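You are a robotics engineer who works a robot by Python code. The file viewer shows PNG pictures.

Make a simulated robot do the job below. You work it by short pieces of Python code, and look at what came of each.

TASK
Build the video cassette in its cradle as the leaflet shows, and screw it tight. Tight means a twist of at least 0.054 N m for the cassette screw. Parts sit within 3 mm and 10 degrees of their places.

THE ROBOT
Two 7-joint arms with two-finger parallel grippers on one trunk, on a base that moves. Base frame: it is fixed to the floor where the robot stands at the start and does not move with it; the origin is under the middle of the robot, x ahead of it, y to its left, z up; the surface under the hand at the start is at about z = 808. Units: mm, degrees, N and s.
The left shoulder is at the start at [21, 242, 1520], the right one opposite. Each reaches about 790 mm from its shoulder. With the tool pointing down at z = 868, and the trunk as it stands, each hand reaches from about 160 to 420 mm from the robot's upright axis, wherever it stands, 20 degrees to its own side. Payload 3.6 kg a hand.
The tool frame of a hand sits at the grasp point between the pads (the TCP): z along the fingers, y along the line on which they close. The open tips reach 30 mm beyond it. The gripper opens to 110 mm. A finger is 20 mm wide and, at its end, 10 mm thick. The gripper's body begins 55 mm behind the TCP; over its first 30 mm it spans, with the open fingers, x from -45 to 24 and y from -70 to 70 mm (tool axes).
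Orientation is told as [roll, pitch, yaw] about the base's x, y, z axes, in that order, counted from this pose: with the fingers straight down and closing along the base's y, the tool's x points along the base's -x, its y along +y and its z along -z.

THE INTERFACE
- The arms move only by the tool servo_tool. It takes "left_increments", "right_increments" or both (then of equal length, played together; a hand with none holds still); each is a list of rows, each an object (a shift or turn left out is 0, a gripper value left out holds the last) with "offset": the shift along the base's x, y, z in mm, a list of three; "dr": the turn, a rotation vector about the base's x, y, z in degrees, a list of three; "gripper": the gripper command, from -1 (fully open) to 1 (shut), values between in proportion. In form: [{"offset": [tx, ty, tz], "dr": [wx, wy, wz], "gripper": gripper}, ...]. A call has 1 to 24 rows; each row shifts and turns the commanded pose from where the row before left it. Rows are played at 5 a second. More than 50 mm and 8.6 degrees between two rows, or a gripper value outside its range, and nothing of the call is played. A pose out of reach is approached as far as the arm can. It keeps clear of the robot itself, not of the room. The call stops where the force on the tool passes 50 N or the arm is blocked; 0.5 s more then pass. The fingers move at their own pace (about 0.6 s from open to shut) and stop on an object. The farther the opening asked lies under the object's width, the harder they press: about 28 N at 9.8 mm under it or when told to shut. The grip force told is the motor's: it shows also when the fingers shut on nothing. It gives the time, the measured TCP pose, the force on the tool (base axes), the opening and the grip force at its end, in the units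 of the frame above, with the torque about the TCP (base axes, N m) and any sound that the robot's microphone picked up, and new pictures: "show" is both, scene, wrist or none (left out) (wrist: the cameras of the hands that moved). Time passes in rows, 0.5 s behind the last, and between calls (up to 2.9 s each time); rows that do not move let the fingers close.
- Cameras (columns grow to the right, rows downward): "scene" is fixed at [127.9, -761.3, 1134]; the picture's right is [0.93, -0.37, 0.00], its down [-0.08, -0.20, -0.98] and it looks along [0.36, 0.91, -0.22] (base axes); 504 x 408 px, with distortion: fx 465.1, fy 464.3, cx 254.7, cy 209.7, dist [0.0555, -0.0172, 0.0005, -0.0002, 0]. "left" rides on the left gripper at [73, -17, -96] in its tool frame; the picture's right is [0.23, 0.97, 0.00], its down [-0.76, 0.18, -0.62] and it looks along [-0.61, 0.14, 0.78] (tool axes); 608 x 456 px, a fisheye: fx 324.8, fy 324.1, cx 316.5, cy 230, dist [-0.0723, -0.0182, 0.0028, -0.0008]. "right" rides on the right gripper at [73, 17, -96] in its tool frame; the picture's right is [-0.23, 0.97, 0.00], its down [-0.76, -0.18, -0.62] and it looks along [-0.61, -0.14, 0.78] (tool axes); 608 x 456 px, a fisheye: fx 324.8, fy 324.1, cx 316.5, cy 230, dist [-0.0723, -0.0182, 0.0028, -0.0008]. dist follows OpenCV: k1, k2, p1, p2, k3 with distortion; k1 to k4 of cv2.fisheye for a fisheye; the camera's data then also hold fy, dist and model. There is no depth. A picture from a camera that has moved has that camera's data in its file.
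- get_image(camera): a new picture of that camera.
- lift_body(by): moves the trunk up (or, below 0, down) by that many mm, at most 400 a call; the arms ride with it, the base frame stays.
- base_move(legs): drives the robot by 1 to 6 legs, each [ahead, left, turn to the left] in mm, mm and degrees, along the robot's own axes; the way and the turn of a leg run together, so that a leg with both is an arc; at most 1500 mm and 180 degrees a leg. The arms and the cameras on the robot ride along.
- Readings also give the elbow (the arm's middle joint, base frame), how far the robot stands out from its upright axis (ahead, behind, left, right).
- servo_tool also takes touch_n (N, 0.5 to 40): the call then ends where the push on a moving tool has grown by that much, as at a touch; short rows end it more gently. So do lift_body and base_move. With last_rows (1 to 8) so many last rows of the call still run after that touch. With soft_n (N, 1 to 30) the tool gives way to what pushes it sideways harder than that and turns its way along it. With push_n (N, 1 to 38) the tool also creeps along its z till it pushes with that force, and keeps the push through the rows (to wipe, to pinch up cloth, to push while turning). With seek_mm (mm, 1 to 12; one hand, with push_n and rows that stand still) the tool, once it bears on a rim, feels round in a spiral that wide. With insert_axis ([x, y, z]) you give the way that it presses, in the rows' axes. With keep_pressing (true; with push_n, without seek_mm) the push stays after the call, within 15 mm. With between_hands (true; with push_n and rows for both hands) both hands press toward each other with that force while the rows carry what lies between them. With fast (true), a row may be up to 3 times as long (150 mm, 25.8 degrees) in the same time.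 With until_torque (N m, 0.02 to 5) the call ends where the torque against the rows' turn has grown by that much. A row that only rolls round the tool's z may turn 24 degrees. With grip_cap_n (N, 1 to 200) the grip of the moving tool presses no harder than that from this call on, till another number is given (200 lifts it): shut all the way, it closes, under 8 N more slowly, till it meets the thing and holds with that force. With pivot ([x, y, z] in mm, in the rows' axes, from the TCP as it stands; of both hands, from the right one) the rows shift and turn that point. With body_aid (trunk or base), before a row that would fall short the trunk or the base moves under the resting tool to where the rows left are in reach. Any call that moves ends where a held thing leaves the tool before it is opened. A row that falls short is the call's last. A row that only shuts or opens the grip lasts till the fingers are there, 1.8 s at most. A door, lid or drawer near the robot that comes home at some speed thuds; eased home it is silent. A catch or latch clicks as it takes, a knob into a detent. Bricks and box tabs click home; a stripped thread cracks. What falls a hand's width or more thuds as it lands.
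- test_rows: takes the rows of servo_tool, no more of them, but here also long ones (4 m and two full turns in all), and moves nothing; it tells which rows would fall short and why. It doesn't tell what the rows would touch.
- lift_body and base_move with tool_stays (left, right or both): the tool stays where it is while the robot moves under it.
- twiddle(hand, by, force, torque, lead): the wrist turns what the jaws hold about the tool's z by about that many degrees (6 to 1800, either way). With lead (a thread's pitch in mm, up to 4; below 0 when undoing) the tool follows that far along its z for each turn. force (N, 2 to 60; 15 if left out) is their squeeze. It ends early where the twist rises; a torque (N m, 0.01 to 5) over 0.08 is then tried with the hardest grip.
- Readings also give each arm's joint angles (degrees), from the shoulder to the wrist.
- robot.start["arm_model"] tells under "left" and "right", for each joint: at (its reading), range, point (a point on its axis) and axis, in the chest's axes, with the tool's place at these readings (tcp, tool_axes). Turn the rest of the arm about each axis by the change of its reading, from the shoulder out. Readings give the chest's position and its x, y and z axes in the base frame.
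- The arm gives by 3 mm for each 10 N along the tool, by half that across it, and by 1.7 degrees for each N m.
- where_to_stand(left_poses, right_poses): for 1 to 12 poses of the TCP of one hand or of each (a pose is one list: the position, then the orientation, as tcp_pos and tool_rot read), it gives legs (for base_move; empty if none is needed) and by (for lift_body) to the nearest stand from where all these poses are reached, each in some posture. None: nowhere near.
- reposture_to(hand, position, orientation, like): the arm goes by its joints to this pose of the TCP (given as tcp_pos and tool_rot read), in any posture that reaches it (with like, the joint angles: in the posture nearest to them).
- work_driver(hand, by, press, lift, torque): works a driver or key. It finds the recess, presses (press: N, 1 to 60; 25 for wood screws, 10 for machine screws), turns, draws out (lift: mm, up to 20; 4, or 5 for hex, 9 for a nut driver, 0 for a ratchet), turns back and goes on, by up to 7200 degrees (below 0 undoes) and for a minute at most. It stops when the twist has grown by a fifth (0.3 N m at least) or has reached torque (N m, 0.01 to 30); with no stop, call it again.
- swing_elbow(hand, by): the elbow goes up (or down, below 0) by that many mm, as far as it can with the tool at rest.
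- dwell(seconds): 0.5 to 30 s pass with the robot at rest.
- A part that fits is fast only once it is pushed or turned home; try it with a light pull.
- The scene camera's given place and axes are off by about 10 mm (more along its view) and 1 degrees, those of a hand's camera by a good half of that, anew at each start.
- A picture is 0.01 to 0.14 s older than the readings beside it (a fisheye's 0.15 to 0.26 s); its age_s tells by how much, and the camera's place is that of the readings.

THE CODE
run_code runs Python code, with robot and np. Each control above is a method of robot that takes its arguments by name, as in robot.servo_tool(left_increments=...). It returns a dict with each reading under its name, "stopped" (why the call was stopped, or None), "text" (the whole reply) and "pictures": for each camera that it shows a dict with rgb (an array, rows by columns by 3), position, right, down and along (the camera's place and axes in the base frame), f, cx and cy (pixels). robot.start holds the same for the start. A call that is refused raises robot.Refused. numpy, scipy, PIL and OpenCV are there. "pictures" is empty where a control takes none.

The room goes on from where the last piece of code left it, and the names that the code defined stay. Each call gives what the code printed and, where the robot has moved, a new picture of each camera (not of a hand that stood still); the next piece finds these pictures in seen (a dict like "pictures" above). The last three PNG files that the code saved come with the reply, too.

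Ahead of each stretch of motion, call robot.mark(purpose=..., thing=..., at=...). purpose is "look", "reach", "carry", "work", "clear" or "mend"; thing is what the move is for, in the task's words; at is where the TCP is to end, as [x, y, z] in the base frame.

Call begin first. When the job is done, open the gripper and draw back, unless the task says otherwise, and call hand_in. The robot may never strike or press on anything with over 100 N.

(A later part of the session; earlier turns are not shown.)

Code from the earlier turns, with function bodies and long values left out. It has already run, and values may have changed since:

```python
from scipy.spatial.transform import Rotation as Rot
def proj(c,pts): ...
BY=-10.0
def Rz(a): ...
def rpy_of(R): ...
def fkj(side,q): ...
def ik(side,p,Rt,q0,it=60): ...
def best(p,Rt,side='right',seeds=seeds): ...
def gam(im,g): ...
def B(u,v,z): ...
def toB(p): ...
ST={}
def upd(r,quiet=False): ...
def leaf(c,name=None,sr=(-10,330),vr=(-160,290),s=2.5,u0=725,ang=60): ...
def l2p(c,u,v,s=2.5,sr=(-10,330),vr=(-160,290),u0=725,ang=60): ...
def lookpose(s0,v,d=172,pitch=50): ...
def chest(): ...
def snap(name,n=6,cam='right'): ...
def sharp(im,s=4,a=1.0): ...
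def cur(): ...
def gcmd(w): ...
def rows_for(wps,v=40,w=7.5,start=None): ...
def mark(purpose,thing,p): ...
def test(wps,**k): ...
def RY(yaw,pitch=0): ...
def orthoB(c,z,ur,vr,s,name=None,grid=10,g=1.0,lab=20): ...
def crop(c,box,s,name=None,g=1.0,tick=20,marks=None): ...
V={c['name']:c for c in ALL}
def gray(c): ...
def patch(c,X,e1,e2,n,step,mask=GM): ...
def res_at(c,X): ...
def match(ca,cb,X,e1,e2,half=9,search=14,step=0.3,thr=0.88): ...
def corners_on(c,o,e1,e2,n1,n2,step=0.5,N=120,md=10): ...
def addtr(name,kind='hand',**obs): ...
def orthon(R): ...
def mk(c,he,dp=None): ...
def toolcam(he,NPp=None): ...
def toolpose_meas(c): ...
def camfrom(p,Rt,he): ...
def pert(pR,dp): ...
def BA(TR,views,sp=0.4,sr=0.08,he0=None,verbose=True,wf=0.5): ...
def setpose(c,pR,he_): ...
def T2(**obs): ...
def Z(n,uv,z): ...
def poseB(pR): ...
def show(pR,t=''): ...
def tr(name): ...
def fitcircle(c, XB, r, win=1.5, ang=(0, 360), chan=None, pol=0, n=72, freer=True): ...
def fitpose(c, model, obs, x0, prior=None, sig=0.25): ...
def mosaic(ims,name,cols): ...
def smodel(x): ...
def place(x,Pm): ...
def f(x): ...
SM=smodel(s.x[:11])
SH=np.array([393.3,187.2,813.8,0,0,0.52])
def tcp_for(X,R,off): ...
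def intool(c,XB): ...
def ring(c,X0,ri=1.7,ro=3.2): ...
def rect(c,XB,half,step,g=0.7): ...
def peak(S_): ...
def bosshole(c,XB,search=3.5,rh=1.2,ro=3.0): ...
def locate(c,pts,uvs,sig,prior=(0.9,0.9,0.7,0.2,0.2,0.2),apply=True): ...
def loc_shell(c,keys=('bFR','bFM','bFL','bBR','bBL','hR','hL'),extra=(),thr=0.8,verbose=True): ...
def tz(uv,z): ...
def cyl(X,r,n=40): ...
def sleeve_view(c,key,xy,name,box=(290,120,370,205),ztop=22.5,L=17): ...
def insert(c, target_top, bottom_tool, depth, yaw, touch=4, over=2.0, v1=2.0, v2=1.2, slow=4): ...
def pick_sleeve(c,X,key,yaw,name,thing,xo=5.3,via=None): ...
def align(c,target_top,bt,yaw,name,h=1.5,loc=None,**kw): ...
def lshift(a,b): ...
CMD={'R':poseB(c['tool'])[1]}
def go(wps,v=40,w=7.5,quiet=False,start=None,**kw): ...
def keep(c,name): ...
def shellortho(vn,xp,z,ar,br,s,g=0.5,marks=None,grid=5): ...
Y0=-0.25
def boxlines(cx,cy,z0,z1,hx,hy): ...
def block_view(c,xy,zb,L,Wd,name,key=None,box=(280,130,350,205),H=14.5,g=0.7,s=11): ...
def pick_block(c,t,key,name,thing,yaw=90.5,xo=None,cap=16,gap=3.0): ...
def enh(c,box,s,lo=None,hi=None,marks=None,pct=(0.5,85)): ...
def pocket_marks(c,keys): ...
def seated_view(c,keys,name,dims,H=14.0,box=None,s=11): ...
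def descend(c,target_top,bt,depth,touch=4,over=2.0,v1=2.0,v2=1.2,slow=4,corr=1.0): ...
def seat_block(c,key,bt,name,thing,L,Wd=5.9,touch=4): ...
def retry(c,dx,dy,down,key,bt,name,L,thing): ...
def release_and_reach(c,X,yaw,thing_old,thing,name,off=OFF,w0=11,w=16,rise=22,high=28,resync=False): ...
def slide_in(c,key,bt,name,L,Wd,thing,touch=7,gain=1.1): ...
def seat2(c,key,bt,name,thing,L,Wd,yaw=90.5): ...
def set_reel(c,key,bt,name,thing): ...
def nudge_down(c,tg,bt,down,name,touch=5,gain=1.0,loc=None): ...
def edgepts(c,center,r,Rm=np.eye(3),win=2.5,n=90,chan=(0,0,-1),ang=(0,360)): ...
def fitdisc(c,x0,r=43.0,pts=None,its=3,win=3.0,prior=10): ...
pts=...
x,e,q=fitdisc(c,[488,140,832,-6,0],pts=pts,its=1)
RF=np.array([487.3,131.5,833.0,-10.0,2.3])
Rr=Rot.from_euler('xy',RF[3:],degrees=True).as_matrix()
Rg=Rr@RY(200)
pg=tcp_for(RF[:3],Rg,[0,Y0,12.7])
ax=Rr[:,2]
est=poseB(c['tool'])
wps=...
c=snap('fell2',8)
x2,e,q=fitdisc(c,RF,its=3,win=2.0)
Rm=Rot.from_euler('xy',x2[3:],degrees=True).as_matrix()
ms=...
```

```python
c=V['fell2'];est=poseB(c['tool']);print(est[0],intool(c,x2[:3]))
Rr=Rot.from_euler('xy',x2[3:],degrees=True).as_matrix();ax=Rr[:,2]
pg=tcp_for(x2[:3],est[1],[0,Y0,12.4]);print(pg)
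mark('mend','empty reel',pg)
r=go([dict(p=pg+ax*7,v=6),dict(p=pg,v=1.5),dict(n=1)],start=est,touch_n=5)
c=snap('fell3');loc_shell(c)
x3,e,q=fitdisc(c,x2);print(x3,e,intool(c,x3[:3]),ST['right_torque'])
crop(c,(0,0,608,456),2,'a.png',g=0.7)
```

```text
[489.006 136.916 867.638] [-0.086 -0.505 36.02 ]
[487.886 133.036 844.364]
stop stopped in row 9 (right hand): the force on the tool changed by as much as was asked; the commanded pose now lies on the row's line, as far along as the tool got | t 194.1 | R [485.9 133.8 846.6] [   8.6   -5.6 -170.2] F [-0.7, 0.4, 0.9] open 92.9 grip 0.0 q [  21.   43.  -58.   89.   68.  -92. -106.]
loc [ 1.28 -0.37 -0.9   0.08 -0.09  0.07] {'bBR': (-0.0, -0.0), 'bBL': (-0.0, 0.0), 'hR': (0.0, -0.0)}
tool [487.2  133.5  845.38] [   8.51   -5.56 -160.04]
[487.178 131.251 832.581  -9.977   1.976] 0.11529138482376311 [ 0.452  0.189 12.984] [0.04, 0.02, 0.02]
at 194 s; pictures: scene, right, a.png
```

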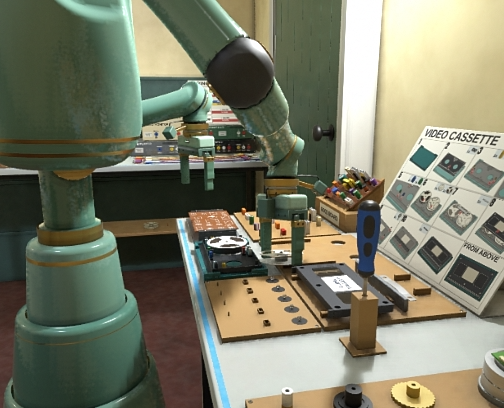

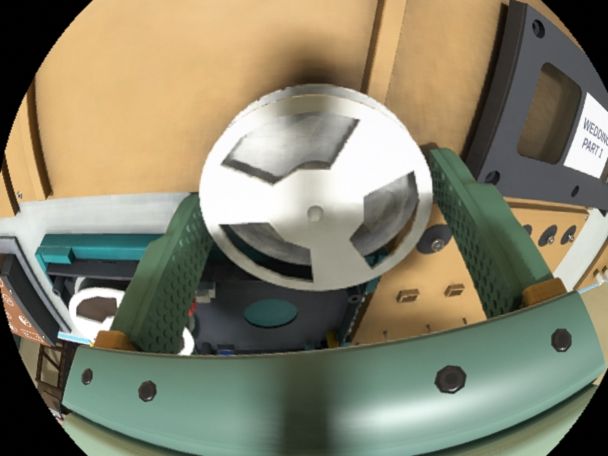

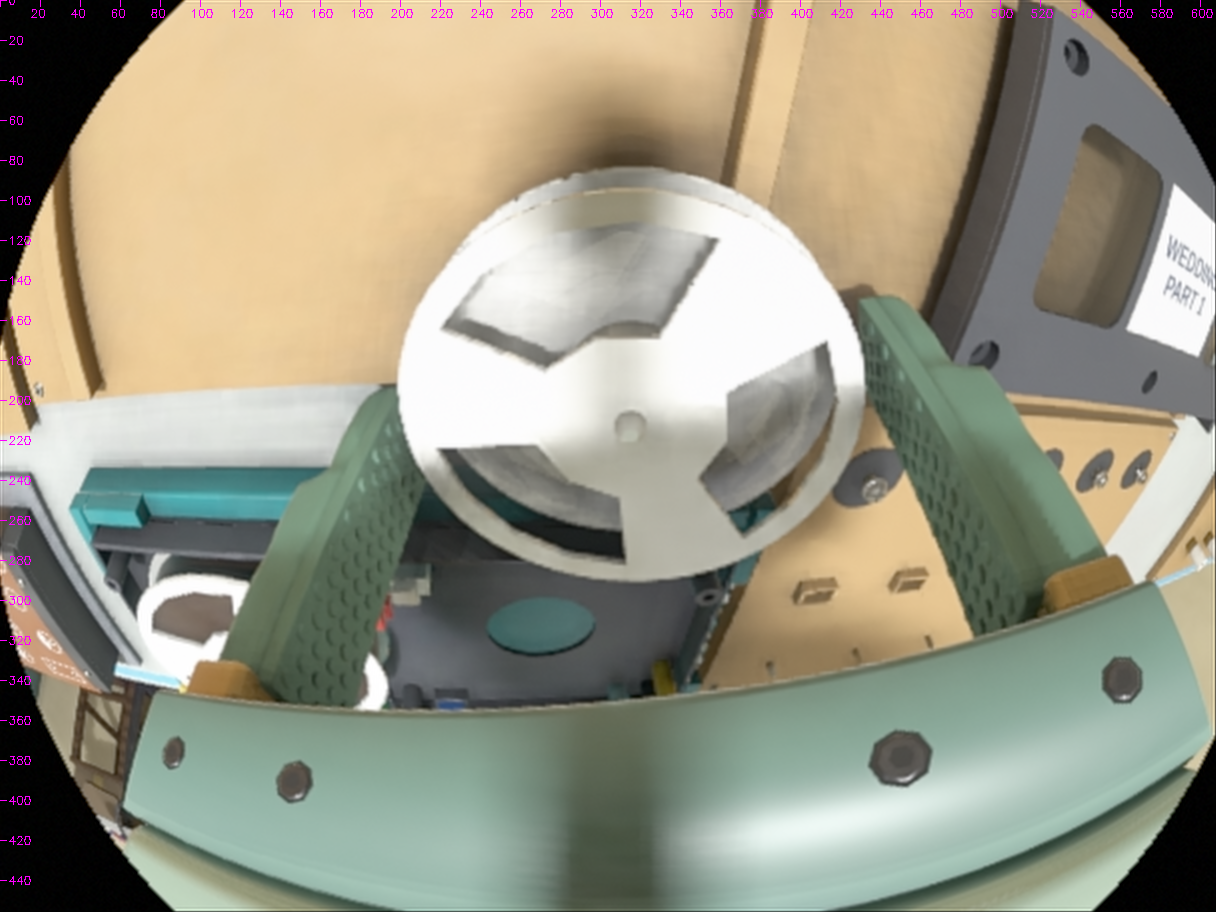

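```python
c=V['fell3'];est=poseB(c['tool']);p=est[0]
mark('mend','empty reel',p+ax*20)
r=go([dict(g=1.0),dict(n=3)],start=est,grip_cap_n=11)
print(r['text'][:600])
c=snap('fell4');loc_shell(c)
x4,e,q=fitdisc(c,x3);print(x4,e,intool(c,x4[:3]),ST['right_torque'],ST['right_opening'],ST['right_finger_force'])
crop(c,(100,0,560,350),2.5,'a.png',g=0.9)
```

```text
stop None | t 195.7 | R [486.5 133.7 847. ] [   8.5   -5.6 -170.1] F [-0.1, -1.2, 0.3] open 85.2 grip 10.1 q [  21.   44.  -58.   89.   68.  -92. -106.]
time: 195.7
left_tcp_pos: [433.4, 419.5, 936.4]
left_tool_rot: [-0.1, 0.0, 15.1]
left_ft_force: [0.2, 0.6, 0.9]
left_mean force: [-0.08, 0.1, 0.22]
left_torque: [-0.02, 0.01, 0.01]
left_opening: 110.0
left_finger_force: 0.1
left_joint angles: [8.6, -3.0, -29.7, 96.7, 49.0, -131.6, 78.1]
left_elbow: [153.1, 494.9, 1085.1]
right_tcp_pos: [502.3, 47.2, 847.0]
right_tool_rot: [8.5, -5.6, -170.1]
right_ft_force: [-0.1, -1.2, 0.3]
right_mean force: [-0.13, 0.11, 0.6]
right_torque: [0.02, -0.02, -0.01]
right_opening: 85.2
right_finger_force: 10.1
right_joint angles: [21.0, 43.5, -58.2, 89.2, 68.3, -9
loc [ 1.26 -0.25 -0.99  0.05  0.01  0.05] {'bBR': (-0.0, -0.0), 'bBL': (-0.1, -0.1), 'hR': (0.1, -0.2), 'hL': (0.7, 1.5)}
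tool [487.63 133.5  845.68] [   8.43   -5.7  -159.98]
[487.511 131.547 832.794  -9.764   2.671] 0.12388402554625344 [ 0.5   -0.115 13.026] [0.02, -0.02, -0.01] 85.2 10.1
at 196 s; pictures: scene, right, a.png
```

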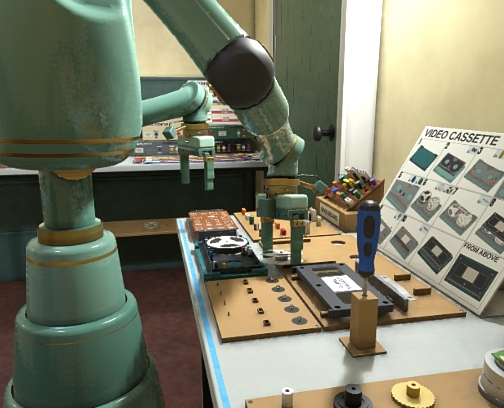

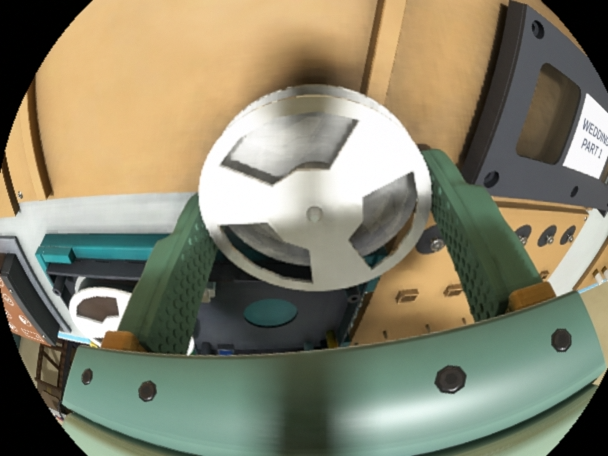

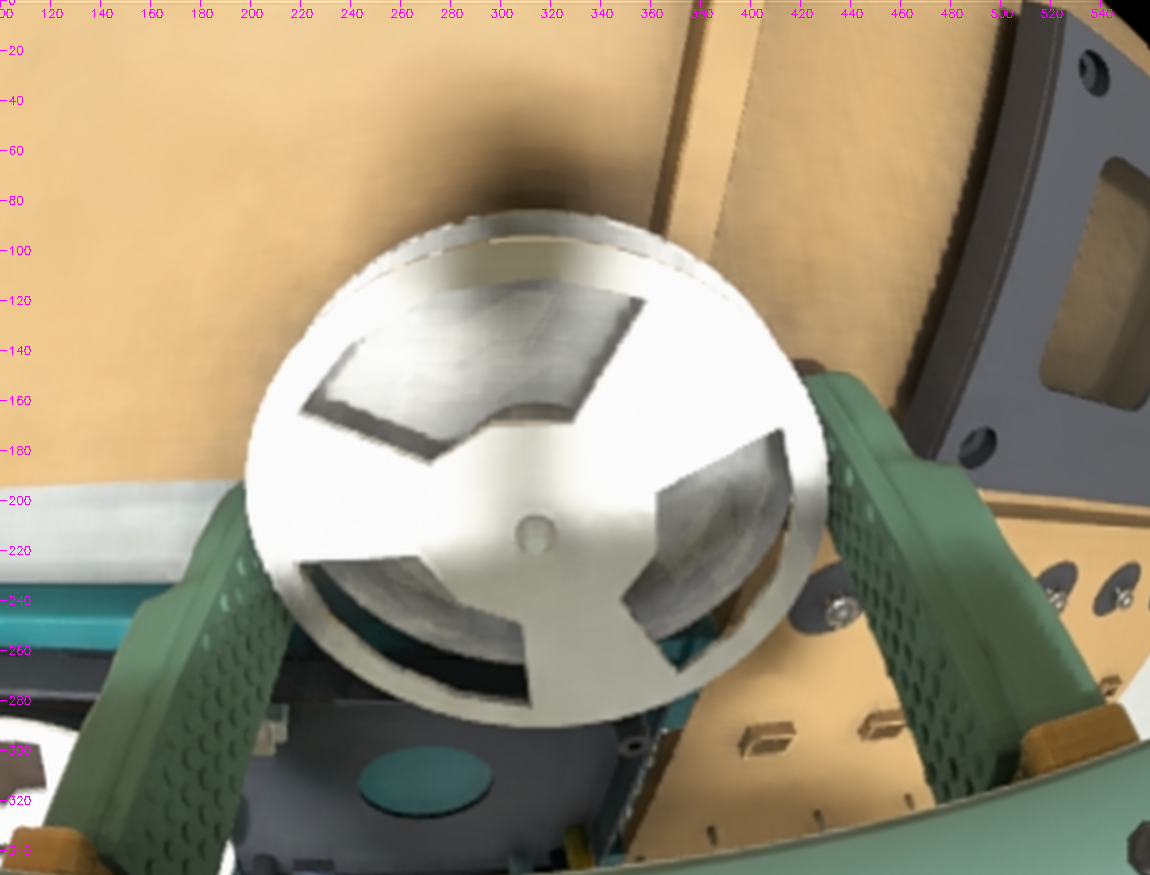

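```python
c=V['fell4'];est=poseB(c['tool']);p=est[0]
tgR=place(SH,SM['hR']);print(tgR)
mark('mend','empty reel',np.r_[tgR[:2],868])
r=go([dict(p=p+ax*6,v=3),dict(p=p+ax*14,v=5),dict(p=np.array([p[0]-3,p[1]+3,873]),R=RY(188),v=6,w=5)],start=est)
c=snap('fell5');loc_shell(c);est=poseB(c['tool'])
x5,e,q=fitdisc(c,np.r_[est[0]+est[1]@[0.5,-0.1,13],0,0]);print(x5,e,intool(c,x5[:3]),ST['right_torque'],ST['right_opening'],ST['right_finger_force'])
crop(c,(100,0,560,350),2.5,'a.png',g=0.9)
```

```text
[393.708 142.229 813.8  ]
stop None | t 197.7 | R [483.  137.2 873.1] [  0.   -0.3 178.2] F [-0.4, 0.2, -0.3] open 85.2 grip 10.7 q [ 16.  50. -53.  99.  68. -83. -98.]
loc [ 0.58 -1.31 -0.59 -0.06 -0.1   0.06] {'hR': (0.2, -0.2)}
tool [484.11 135.82 871.87] [   0.08   -0.16 -171.7 ]
[484.429 136.058 858.977  -0.327  -0.239] 0.09941551016559202 [ 0.389 -0.209 12.889] [-0.01, -0.02, -0.01] 85.2 10.7
at 198 s; pictures: scene, right, a.png
```

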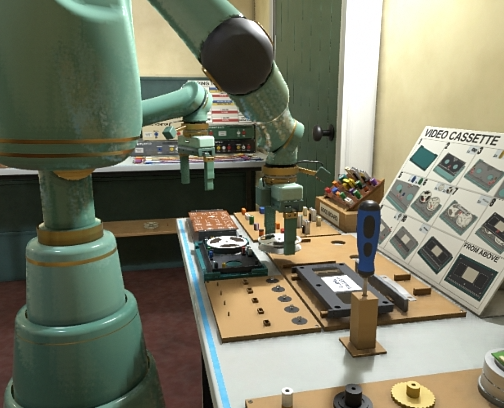

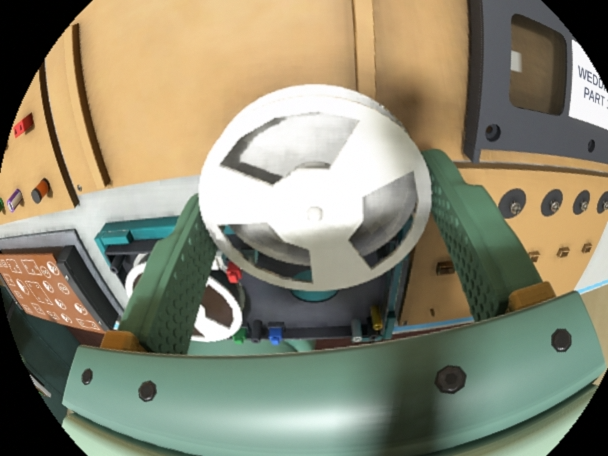

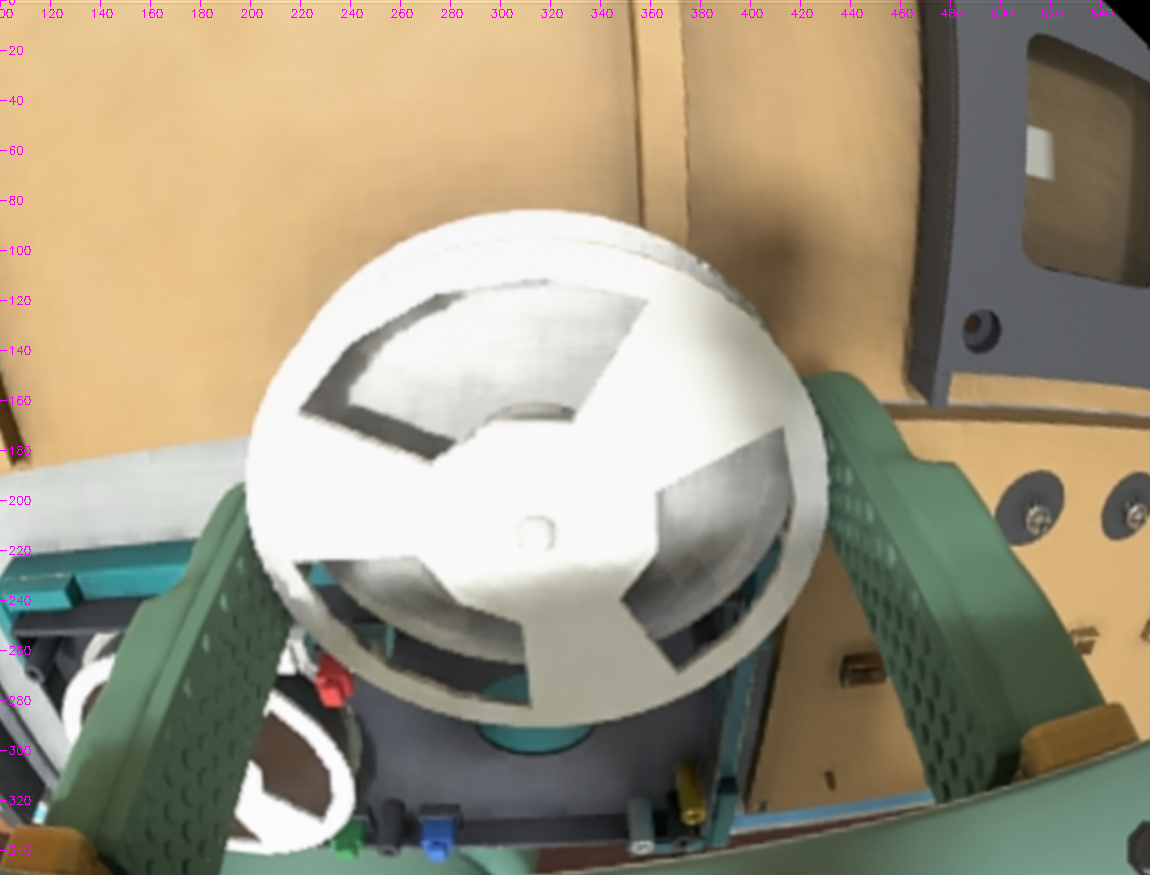

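```python
c=V['fell5'];est=poseB(c['tool']);bt=np.array([0.42,-0.18,12.95]);R=RY(84)
ph=tcp_for(tgR+[0,0,17.9+21],R,bt);print(ph)
mark('carry','empty reel',ph)
r=go([dict(p=np.r_[ph[:2],872.5],R=R,v=20,w=7.5),dict(p=ph,v=3),dict(n=1)],start=est)
c=snap('e_hover');loc_shell(c,keys=('bFR','bFM','bFL','bBR','bBL'));est=poseB(c['tool'])
x6,e,q=fitdisc(c,np.r_[est[0]+est[1]@bt,0,0]);print(x6,e,intool(c,x6[:3]),ST['right_opening'],ST['right_finger_force']);print('err',tgR-x6[:3])
crop(c,(0,0,608,456),2,'a.png',g=0.7)
```

```text
[393.573 142.666 865.65 ]
stop None | t 201.5 | R [392.5 141.8 866.2] [ 0.1  0.1 74.3] F [-0.8, 0.2, -0.2] open 85.2 grip 10.4 q [ -6.  43. -39. 111.  55. -92.  12.]
loc [ 1.62  1.44  0.92 -0.06 -0.01  0.21] {'bFR': (-0.0, 0.2), 'bFL': (0.1, -0.0), 'bBR': (-0.1, -0.1)}
tool [393.05 144.05 866.4 ] [ 0.08  0.13 84.53]
[393.042 143.584 853.317  -0.08    0.074] 0.09681178724637363 [ 0.438 -0.051 13.08 ] 85.2 10.4
err [  0.666  -1.355 -39.517]
at 202 s; pictures: scene, right, a.png
```

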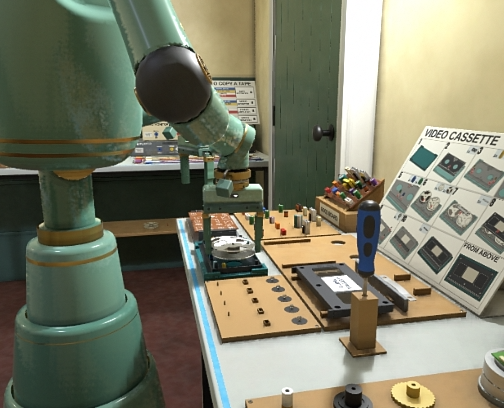

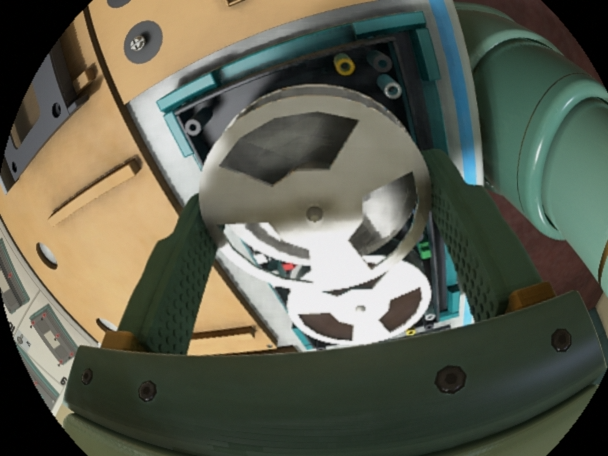

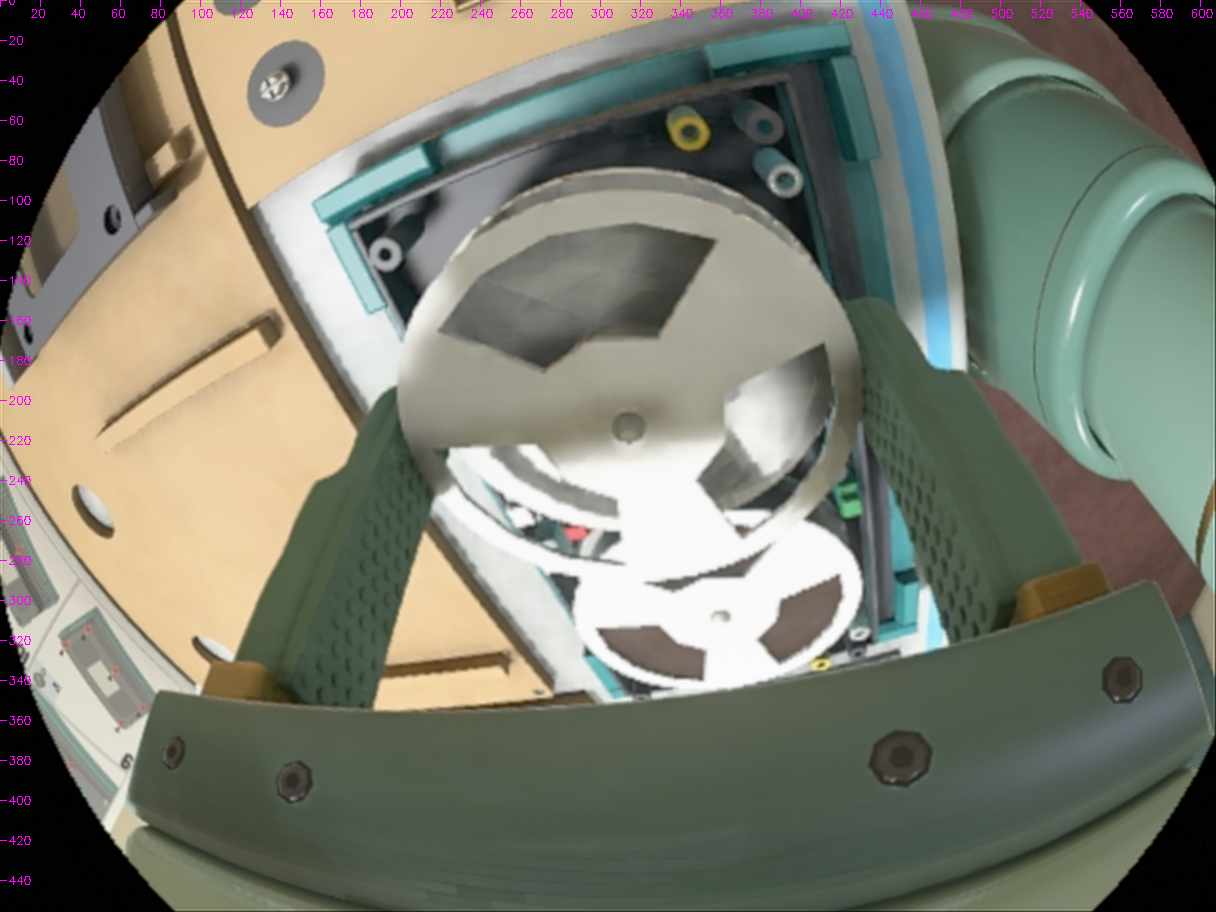

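```python
c=V['e_hover'];est=poseB(c['tool']);bt=np.array([0.43,-0.1,13.0])
p0=tcp_for(tgR+[0,0,17.9+10.2],est[1],bt);print(p0,est[0])
mark('carry','empty reel',p0)
r=go([dict(p=np.r_[p0[:2],est[0][2]-1.5],n=2),dict(p=p0+[0,0,2.5],v=2.0),dict(p=p0-[0,0,0.3],v=1.0),dict(n=1)],start=est,touch_n=4.5)
c=snap('e_low');loc_shell(c,keys=('bFR','bFM','bFL','bBR','bBL'));est=poseB(c['tool'])
x6,e,q=fitdisc(c,np.r_[est[0]+est[1]@bt,0,0]);print(x6,e,intool(c,x6[:3]),ST['right_opening'],ST['right_finger_force']);print('err',tgR-x6[:3])
crop(c,(0,0,608,456),2,'a.png',g=0.7)
```

```text
[393.669 142.694 854.899] [393.053 144.052 866.396]
stop None | t 203.7 | R [392.7 141.6 855. ] [ 0.1  0.1 74.3] F [-0.5, 0.0, -0.7] open 85.2 grip 9.8 q [ -6.  42. -39. 108.  53. -90.  10.]
loc [ 1.26  0.36  0.83 -0.01  0.    0.24] {'bFR': (-0.1, 0.2), 'bFM': (0.2, -0.0), 'bBR': (-0.1, -0.1)}
tool [393.95 142.28 854.74] [ 0.12  0.1  84.55]
[393.915 141.833 841.816  -0.188  -0.084] 0.12371447764640209 [ 0.429 -0.036 12.923] 85.2 9.8
err [ -0.207   0.397 -28.016]
at 204 s; pictures: scene, right, a.png
```

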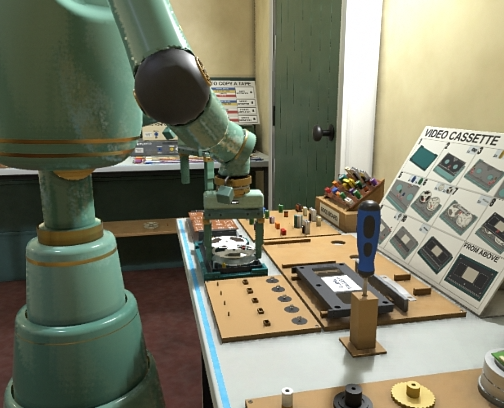

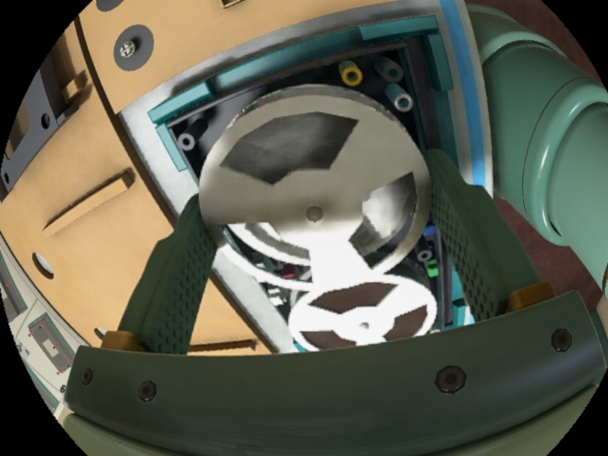

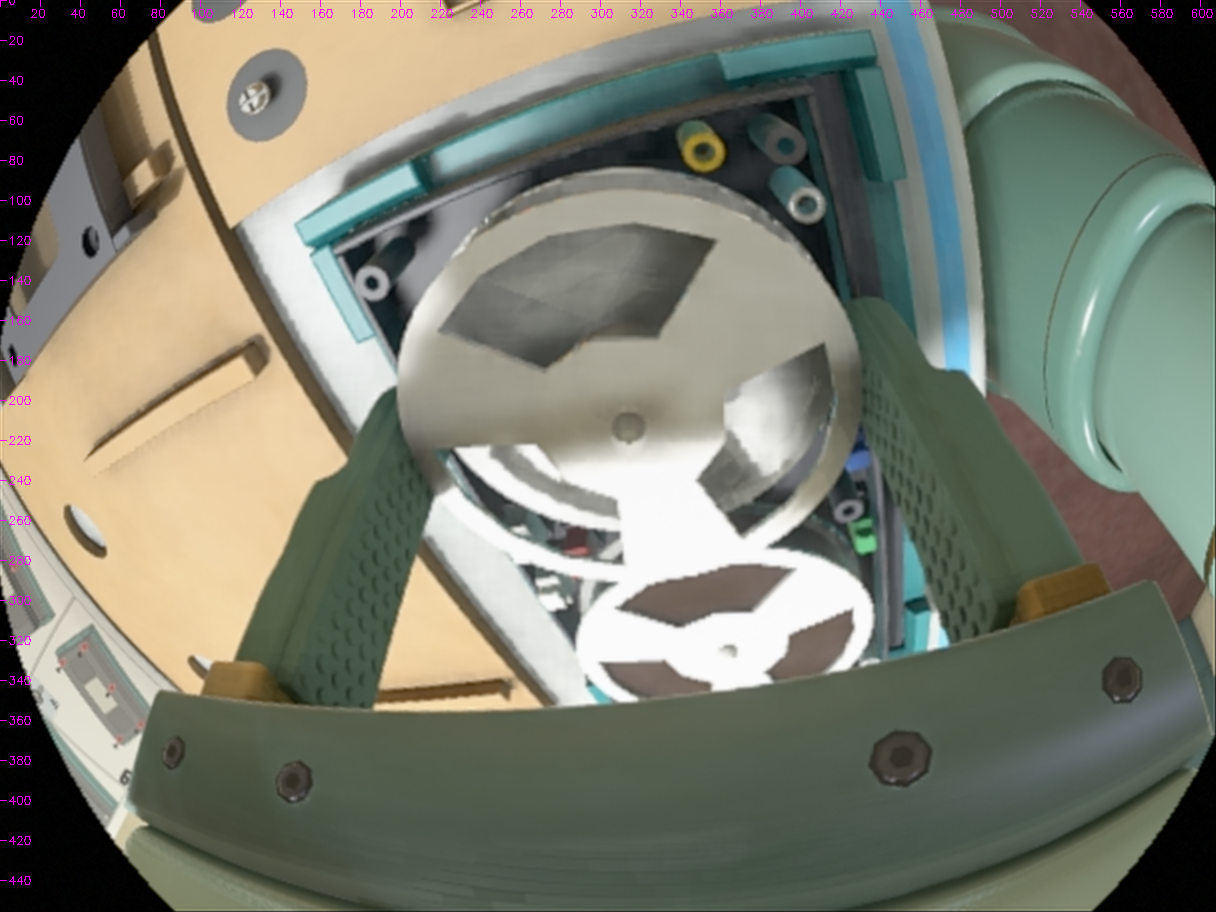

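```python
c=V['e_low'];est=poseB(c['tool'])
mark('clear','empty reel',est[0])
r=go([dict(g=gcmd(90)),dict(n=2)],start=est)
c=snap('e_rel');loc_shell(c,keys=('bFR','bFM','bFL','bBR','bBL'));est=poseB(c['tool'])
x7,e,q=fitdisc(c,np.r_[tgR[:2],831.7,0,0]);print(x7,e,ST['right_opening'],ST['right_finger_force']);print('err',tgR-x7[:3], r['text'][-300:])
crop(c,(150,20,500,330),3.5,'a.png',g=0.7,marks=[(q,(255,0,0))])
```

```text
stop None | t 204.9 | R [392.2 141.9 855.2] [ 0.2  0.  74.1] F [0.1, 0.8, -0.1] open 89.8 grip 0.1 q [ -6.  42. -39. 108.  53. -90.  10.]
loc [ 1.6   0.29  0.28 -0.06  0.    0.05] {'bFR': (-0.0, 0.2), 'bFM': (0.1, -0.1), 'bBR': (-0.1, -0.1)}
tool [393.59 142.39 854.85] [ 0.15  0.09 84.16]
[393.959 141.821 831.357   0.041   0.095] 0.13335270570669167 89.8 0.1
err [ -0.251   0.408 -17.557]  about the tool's z of: [170.0, -200.0]
trunk travel left (down, up): [-503.0, 260.0]
robot x, y, heading: [121.3, 266.3, 15.3]
stands out: [393.0, 297.0, 302.0, 516.0]
chest position: [131.6, 268.0, 1389.8]
chest axes: [[0.9653, 0.2596, -0.0271], [-0.2597, 0.9657, 0.0001], [0.0262, 0.0069, 0.9996]]
at 205 s; pictures: scene, right, a.png
```

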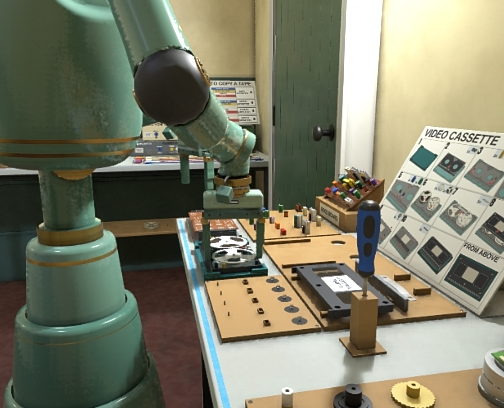

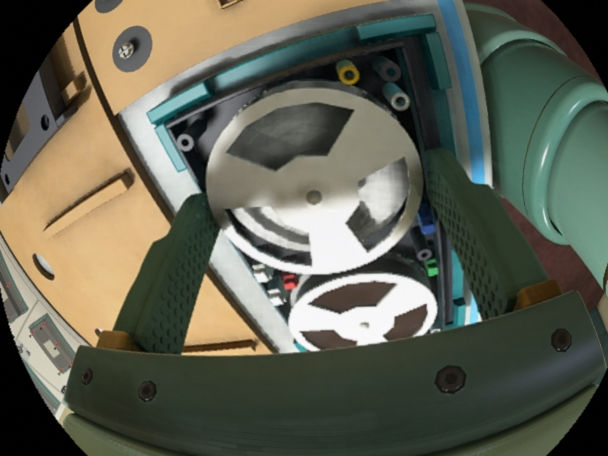

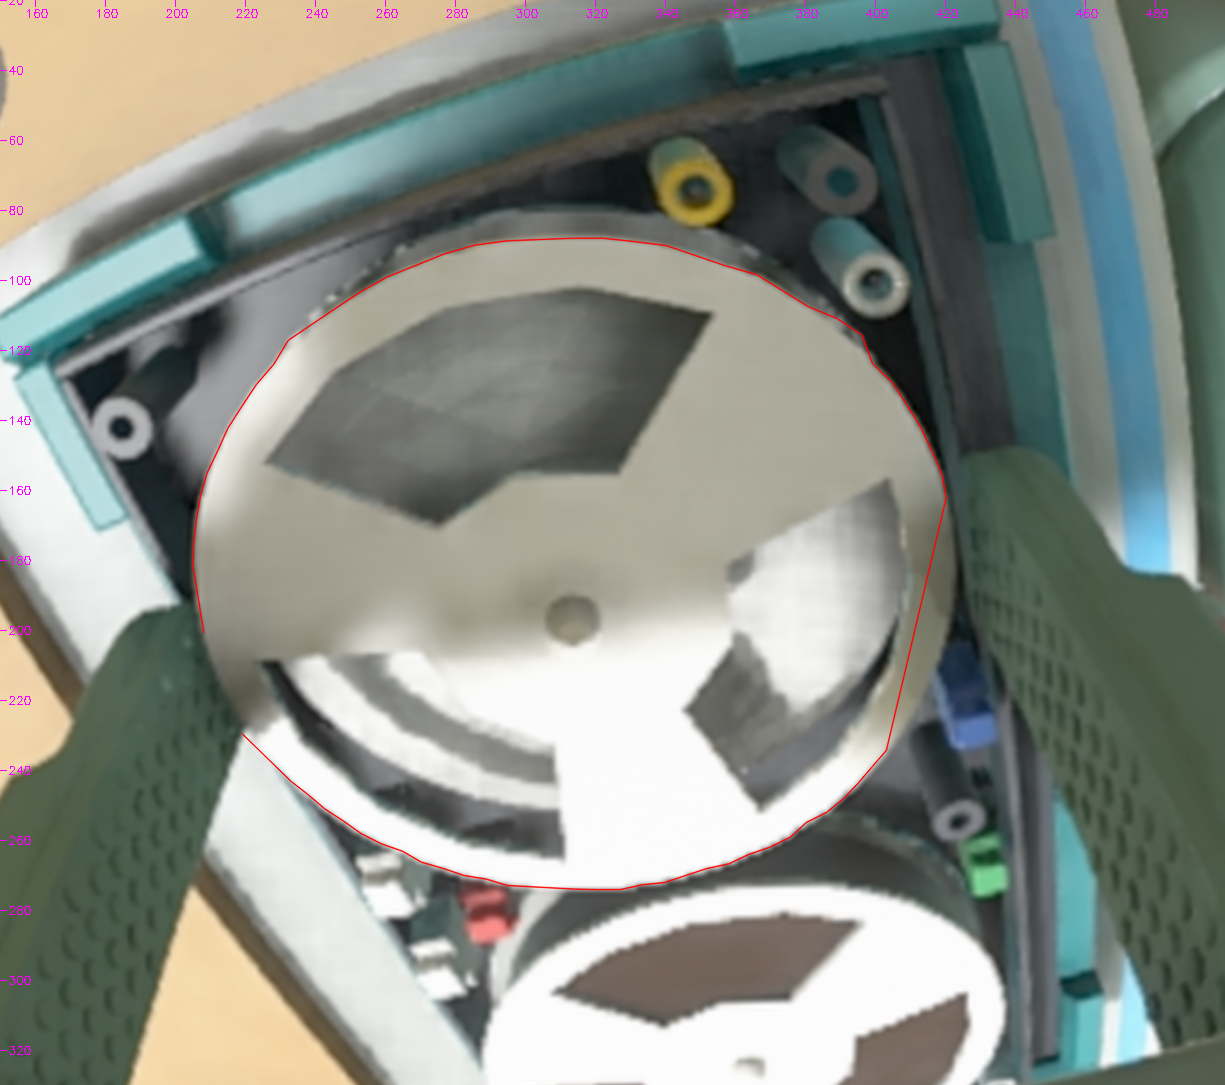

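```python
print(list(V.keys()))
for k in V:
    c=V[k]
    try:
        q=proj(c,B(645,-25,812));print(k,np.round(q),round(float(np.linalg.norm(c['position']-B(645,-25,812)))),c['model'] if 'model' in c else '',end=' | ')
    except Exception as e: print(k,e)
```

```text
['start', 'stand', 'leafA', 'leafC', 'shell0', 'shell90', 'shellpre', 'shellcarry', 'shelldown', 'shelldown2', 'shellin', 'parts', 's1pre', 's1grip', 's1hover', 's1hover2', 's1hover3', 's1in', 's1done', 'y1pre', 'y1hover', 'y1in', 'y1al', 'y1in2', 'y2pre_prev', 'y2pre', 'y2hover', 'y2al', 'y2in', 's2pre_prev', 's2pre', 's2hover', 's2al', 's2in', 'w1pre_prev', 'w1pre', 'w1hover', 'w1in', 'redpre_prev', 'redpre', 'redhover', 'redin', 'redin2', 'redin3', 'w2pre_prev', 'w2pre', 'w2hover', 'w2in', 'w2in2', 'gpre_prev', 'gpre', 'ghover', 'gina', 'gin', 'bpre_prev', 'bpre', 'bhover', 'bina', 'bin', 'bin2', 'r1pre_prev', 'r1pre', 'r1hover', 'r1in', 'r1in2', 'r2pre_prev', 'r2pre', 'r2hover', 'fell', 'fell2', 'fell3', 'fell4', 'fell5', 'e_hover', 'e_low', 'e_rel']
start [422. 169.] 496 fisheye | stand [134.  84.] 502 fisheye | leafA [ 236. -126.] 250 fisheye | leafC [ 6. 92.] 231 fisheye | shell0 [152. 267.] 341 fisheye | shell90 [ 96. -44.] 255 fisheye | shellpre [-1000. -1000.] 221 fisheye | shellcarry [-7. 61.] 332 fisheye | shelldown [-10.  65.] 327 fisheye | shelldown2 [-1000. -1000.] 327 fisheye | shellin [ 3. 52.] 341 fisheye | parts [377. 367.] 362 fisheye | s1pre [441. 395.] 378 fisheye | s1grip [442. 397.] 379 fisheye | s1hover [450. 396.] 487 fisheye | s1hover2 [449. 396.] 487 fisheye | s1hover3 [449. 396.] 487 fisheye | s1in [451. 410.] 480 fisheye | s1done [450. 398.] 484 fisheye | y1pre [377. 409.] 374 fisheye | y1hover [151. 383.] 487 fisheye | y1in [152. 387.] 482 fisheye | y1al [152. 385.] 483 fisheye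 | y1in2 [150. 395.] 479 fisheye | y2pre_prev [153. 381.] 485 fisheye | y2pre [410. 402.] 375 fisheye | y2hover [259. 392.] 394 fisheye | y2al [259. 392.] 393 fisheye | y2in [259. 404.] 386 fisheye | s2pre_prev [260. 387.] 394 fisheye | s2pre [139. 371.] 368 fisheye | s2hover [-15. 127.] 347 fisheye | s2al [-15. 130.] 347 fisheye | s2in [-23. 138.] 339 fisheye | w1pre_prev [-12. 125.] 347 fisheye | w1pre [ -7. 173.] 287 fisheye | w1hover [ 7. 39.] 298 fisheye | w1in [ 2. 43.] 294 fisheye | redpre_prev [14. 33.] 305 fisheye | redpre [ 26. 247.] 293 fisheye | redhover [ 4. 41.] 313 fisheye | redin [ 3. 41.] 311 fisheye | redin2 [ 3. 40.] 312 fisheye | redin3 [-1000. -1000.] 309 fisheye | w2pre_prev [10. 35.] 316 fisheye | w2pre [  7. 208.] 286 fisheye | w2hover [-1000. -1000.] 309 fisheye | w2in [-1000. -1000.] 309 fisheye | w2in2 [-1000. -1000.] 306 fisheye | gpre_prev [18. 21.] 315 fisheye | gpre [ 51. 283.] 304 fisheye | ghover [-1000. -1000.] 376 fisheye | gina [-1000. -1000.] 373 fisheye | gin [-1000. -1000.] 371 fisheye | bpre_prev [-9. 66.] 378 fisheye | bpre [ 79. 316.] 322 fisheye | bhover [-19.  95.] 359 fisheye | bina [-19.  95.] 359 fisheye | bin [-20.  96.] 357 fisheye | bin2 [-22.  98.] 356 fisheye | r1pre_prev [-14.  89.] 366 fisheye | r1pre [-1000. -1000.] 236 fisheye | r1hover [-1000. -1000.] 357 fisheye | r1in [-1000. -1000.] 352 fisheye | r1in2 [-1000. -1000.] 351 fisheye | r2pre_prev [-1000. -1000.] 361 fisheye | r2pre [ 257. -122.] 157 fisheye | r2hover [30. 45.] 277 fisheye | fell [30. 44.] 276 fisheye | fell2 [573.   4.] 242 fisheye | fell3 [591.  11.] 228 fisheye | fell4 [591.  12.] 228 fisheye | fell5 [555. -39.] 229 fisheye | e_hover [-12. 119.] 323 fisheye | e_low [-18. 126.] 317 fisheye | e_rel [-18. 128.] 318 fisheye |
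at 205 s; pictures: none, as the robot has not moved
```

```python
ims=[orthoB(V[k],809,(470,720),(-150,100),2.4,None,g=0.8) for k in ('start','stand','shell0','leafC','bpre','gpre')]
mosaic(ims,'a.png',3)
crop(V['shell0'],(60,180,300,360),5,'b.png',g=0.8)
crop(V['stand'],(40,20,280,200),5,'c.png',g=0.8)
```

```text
at 205 s; pictures: a.png, b.png, c.png
```

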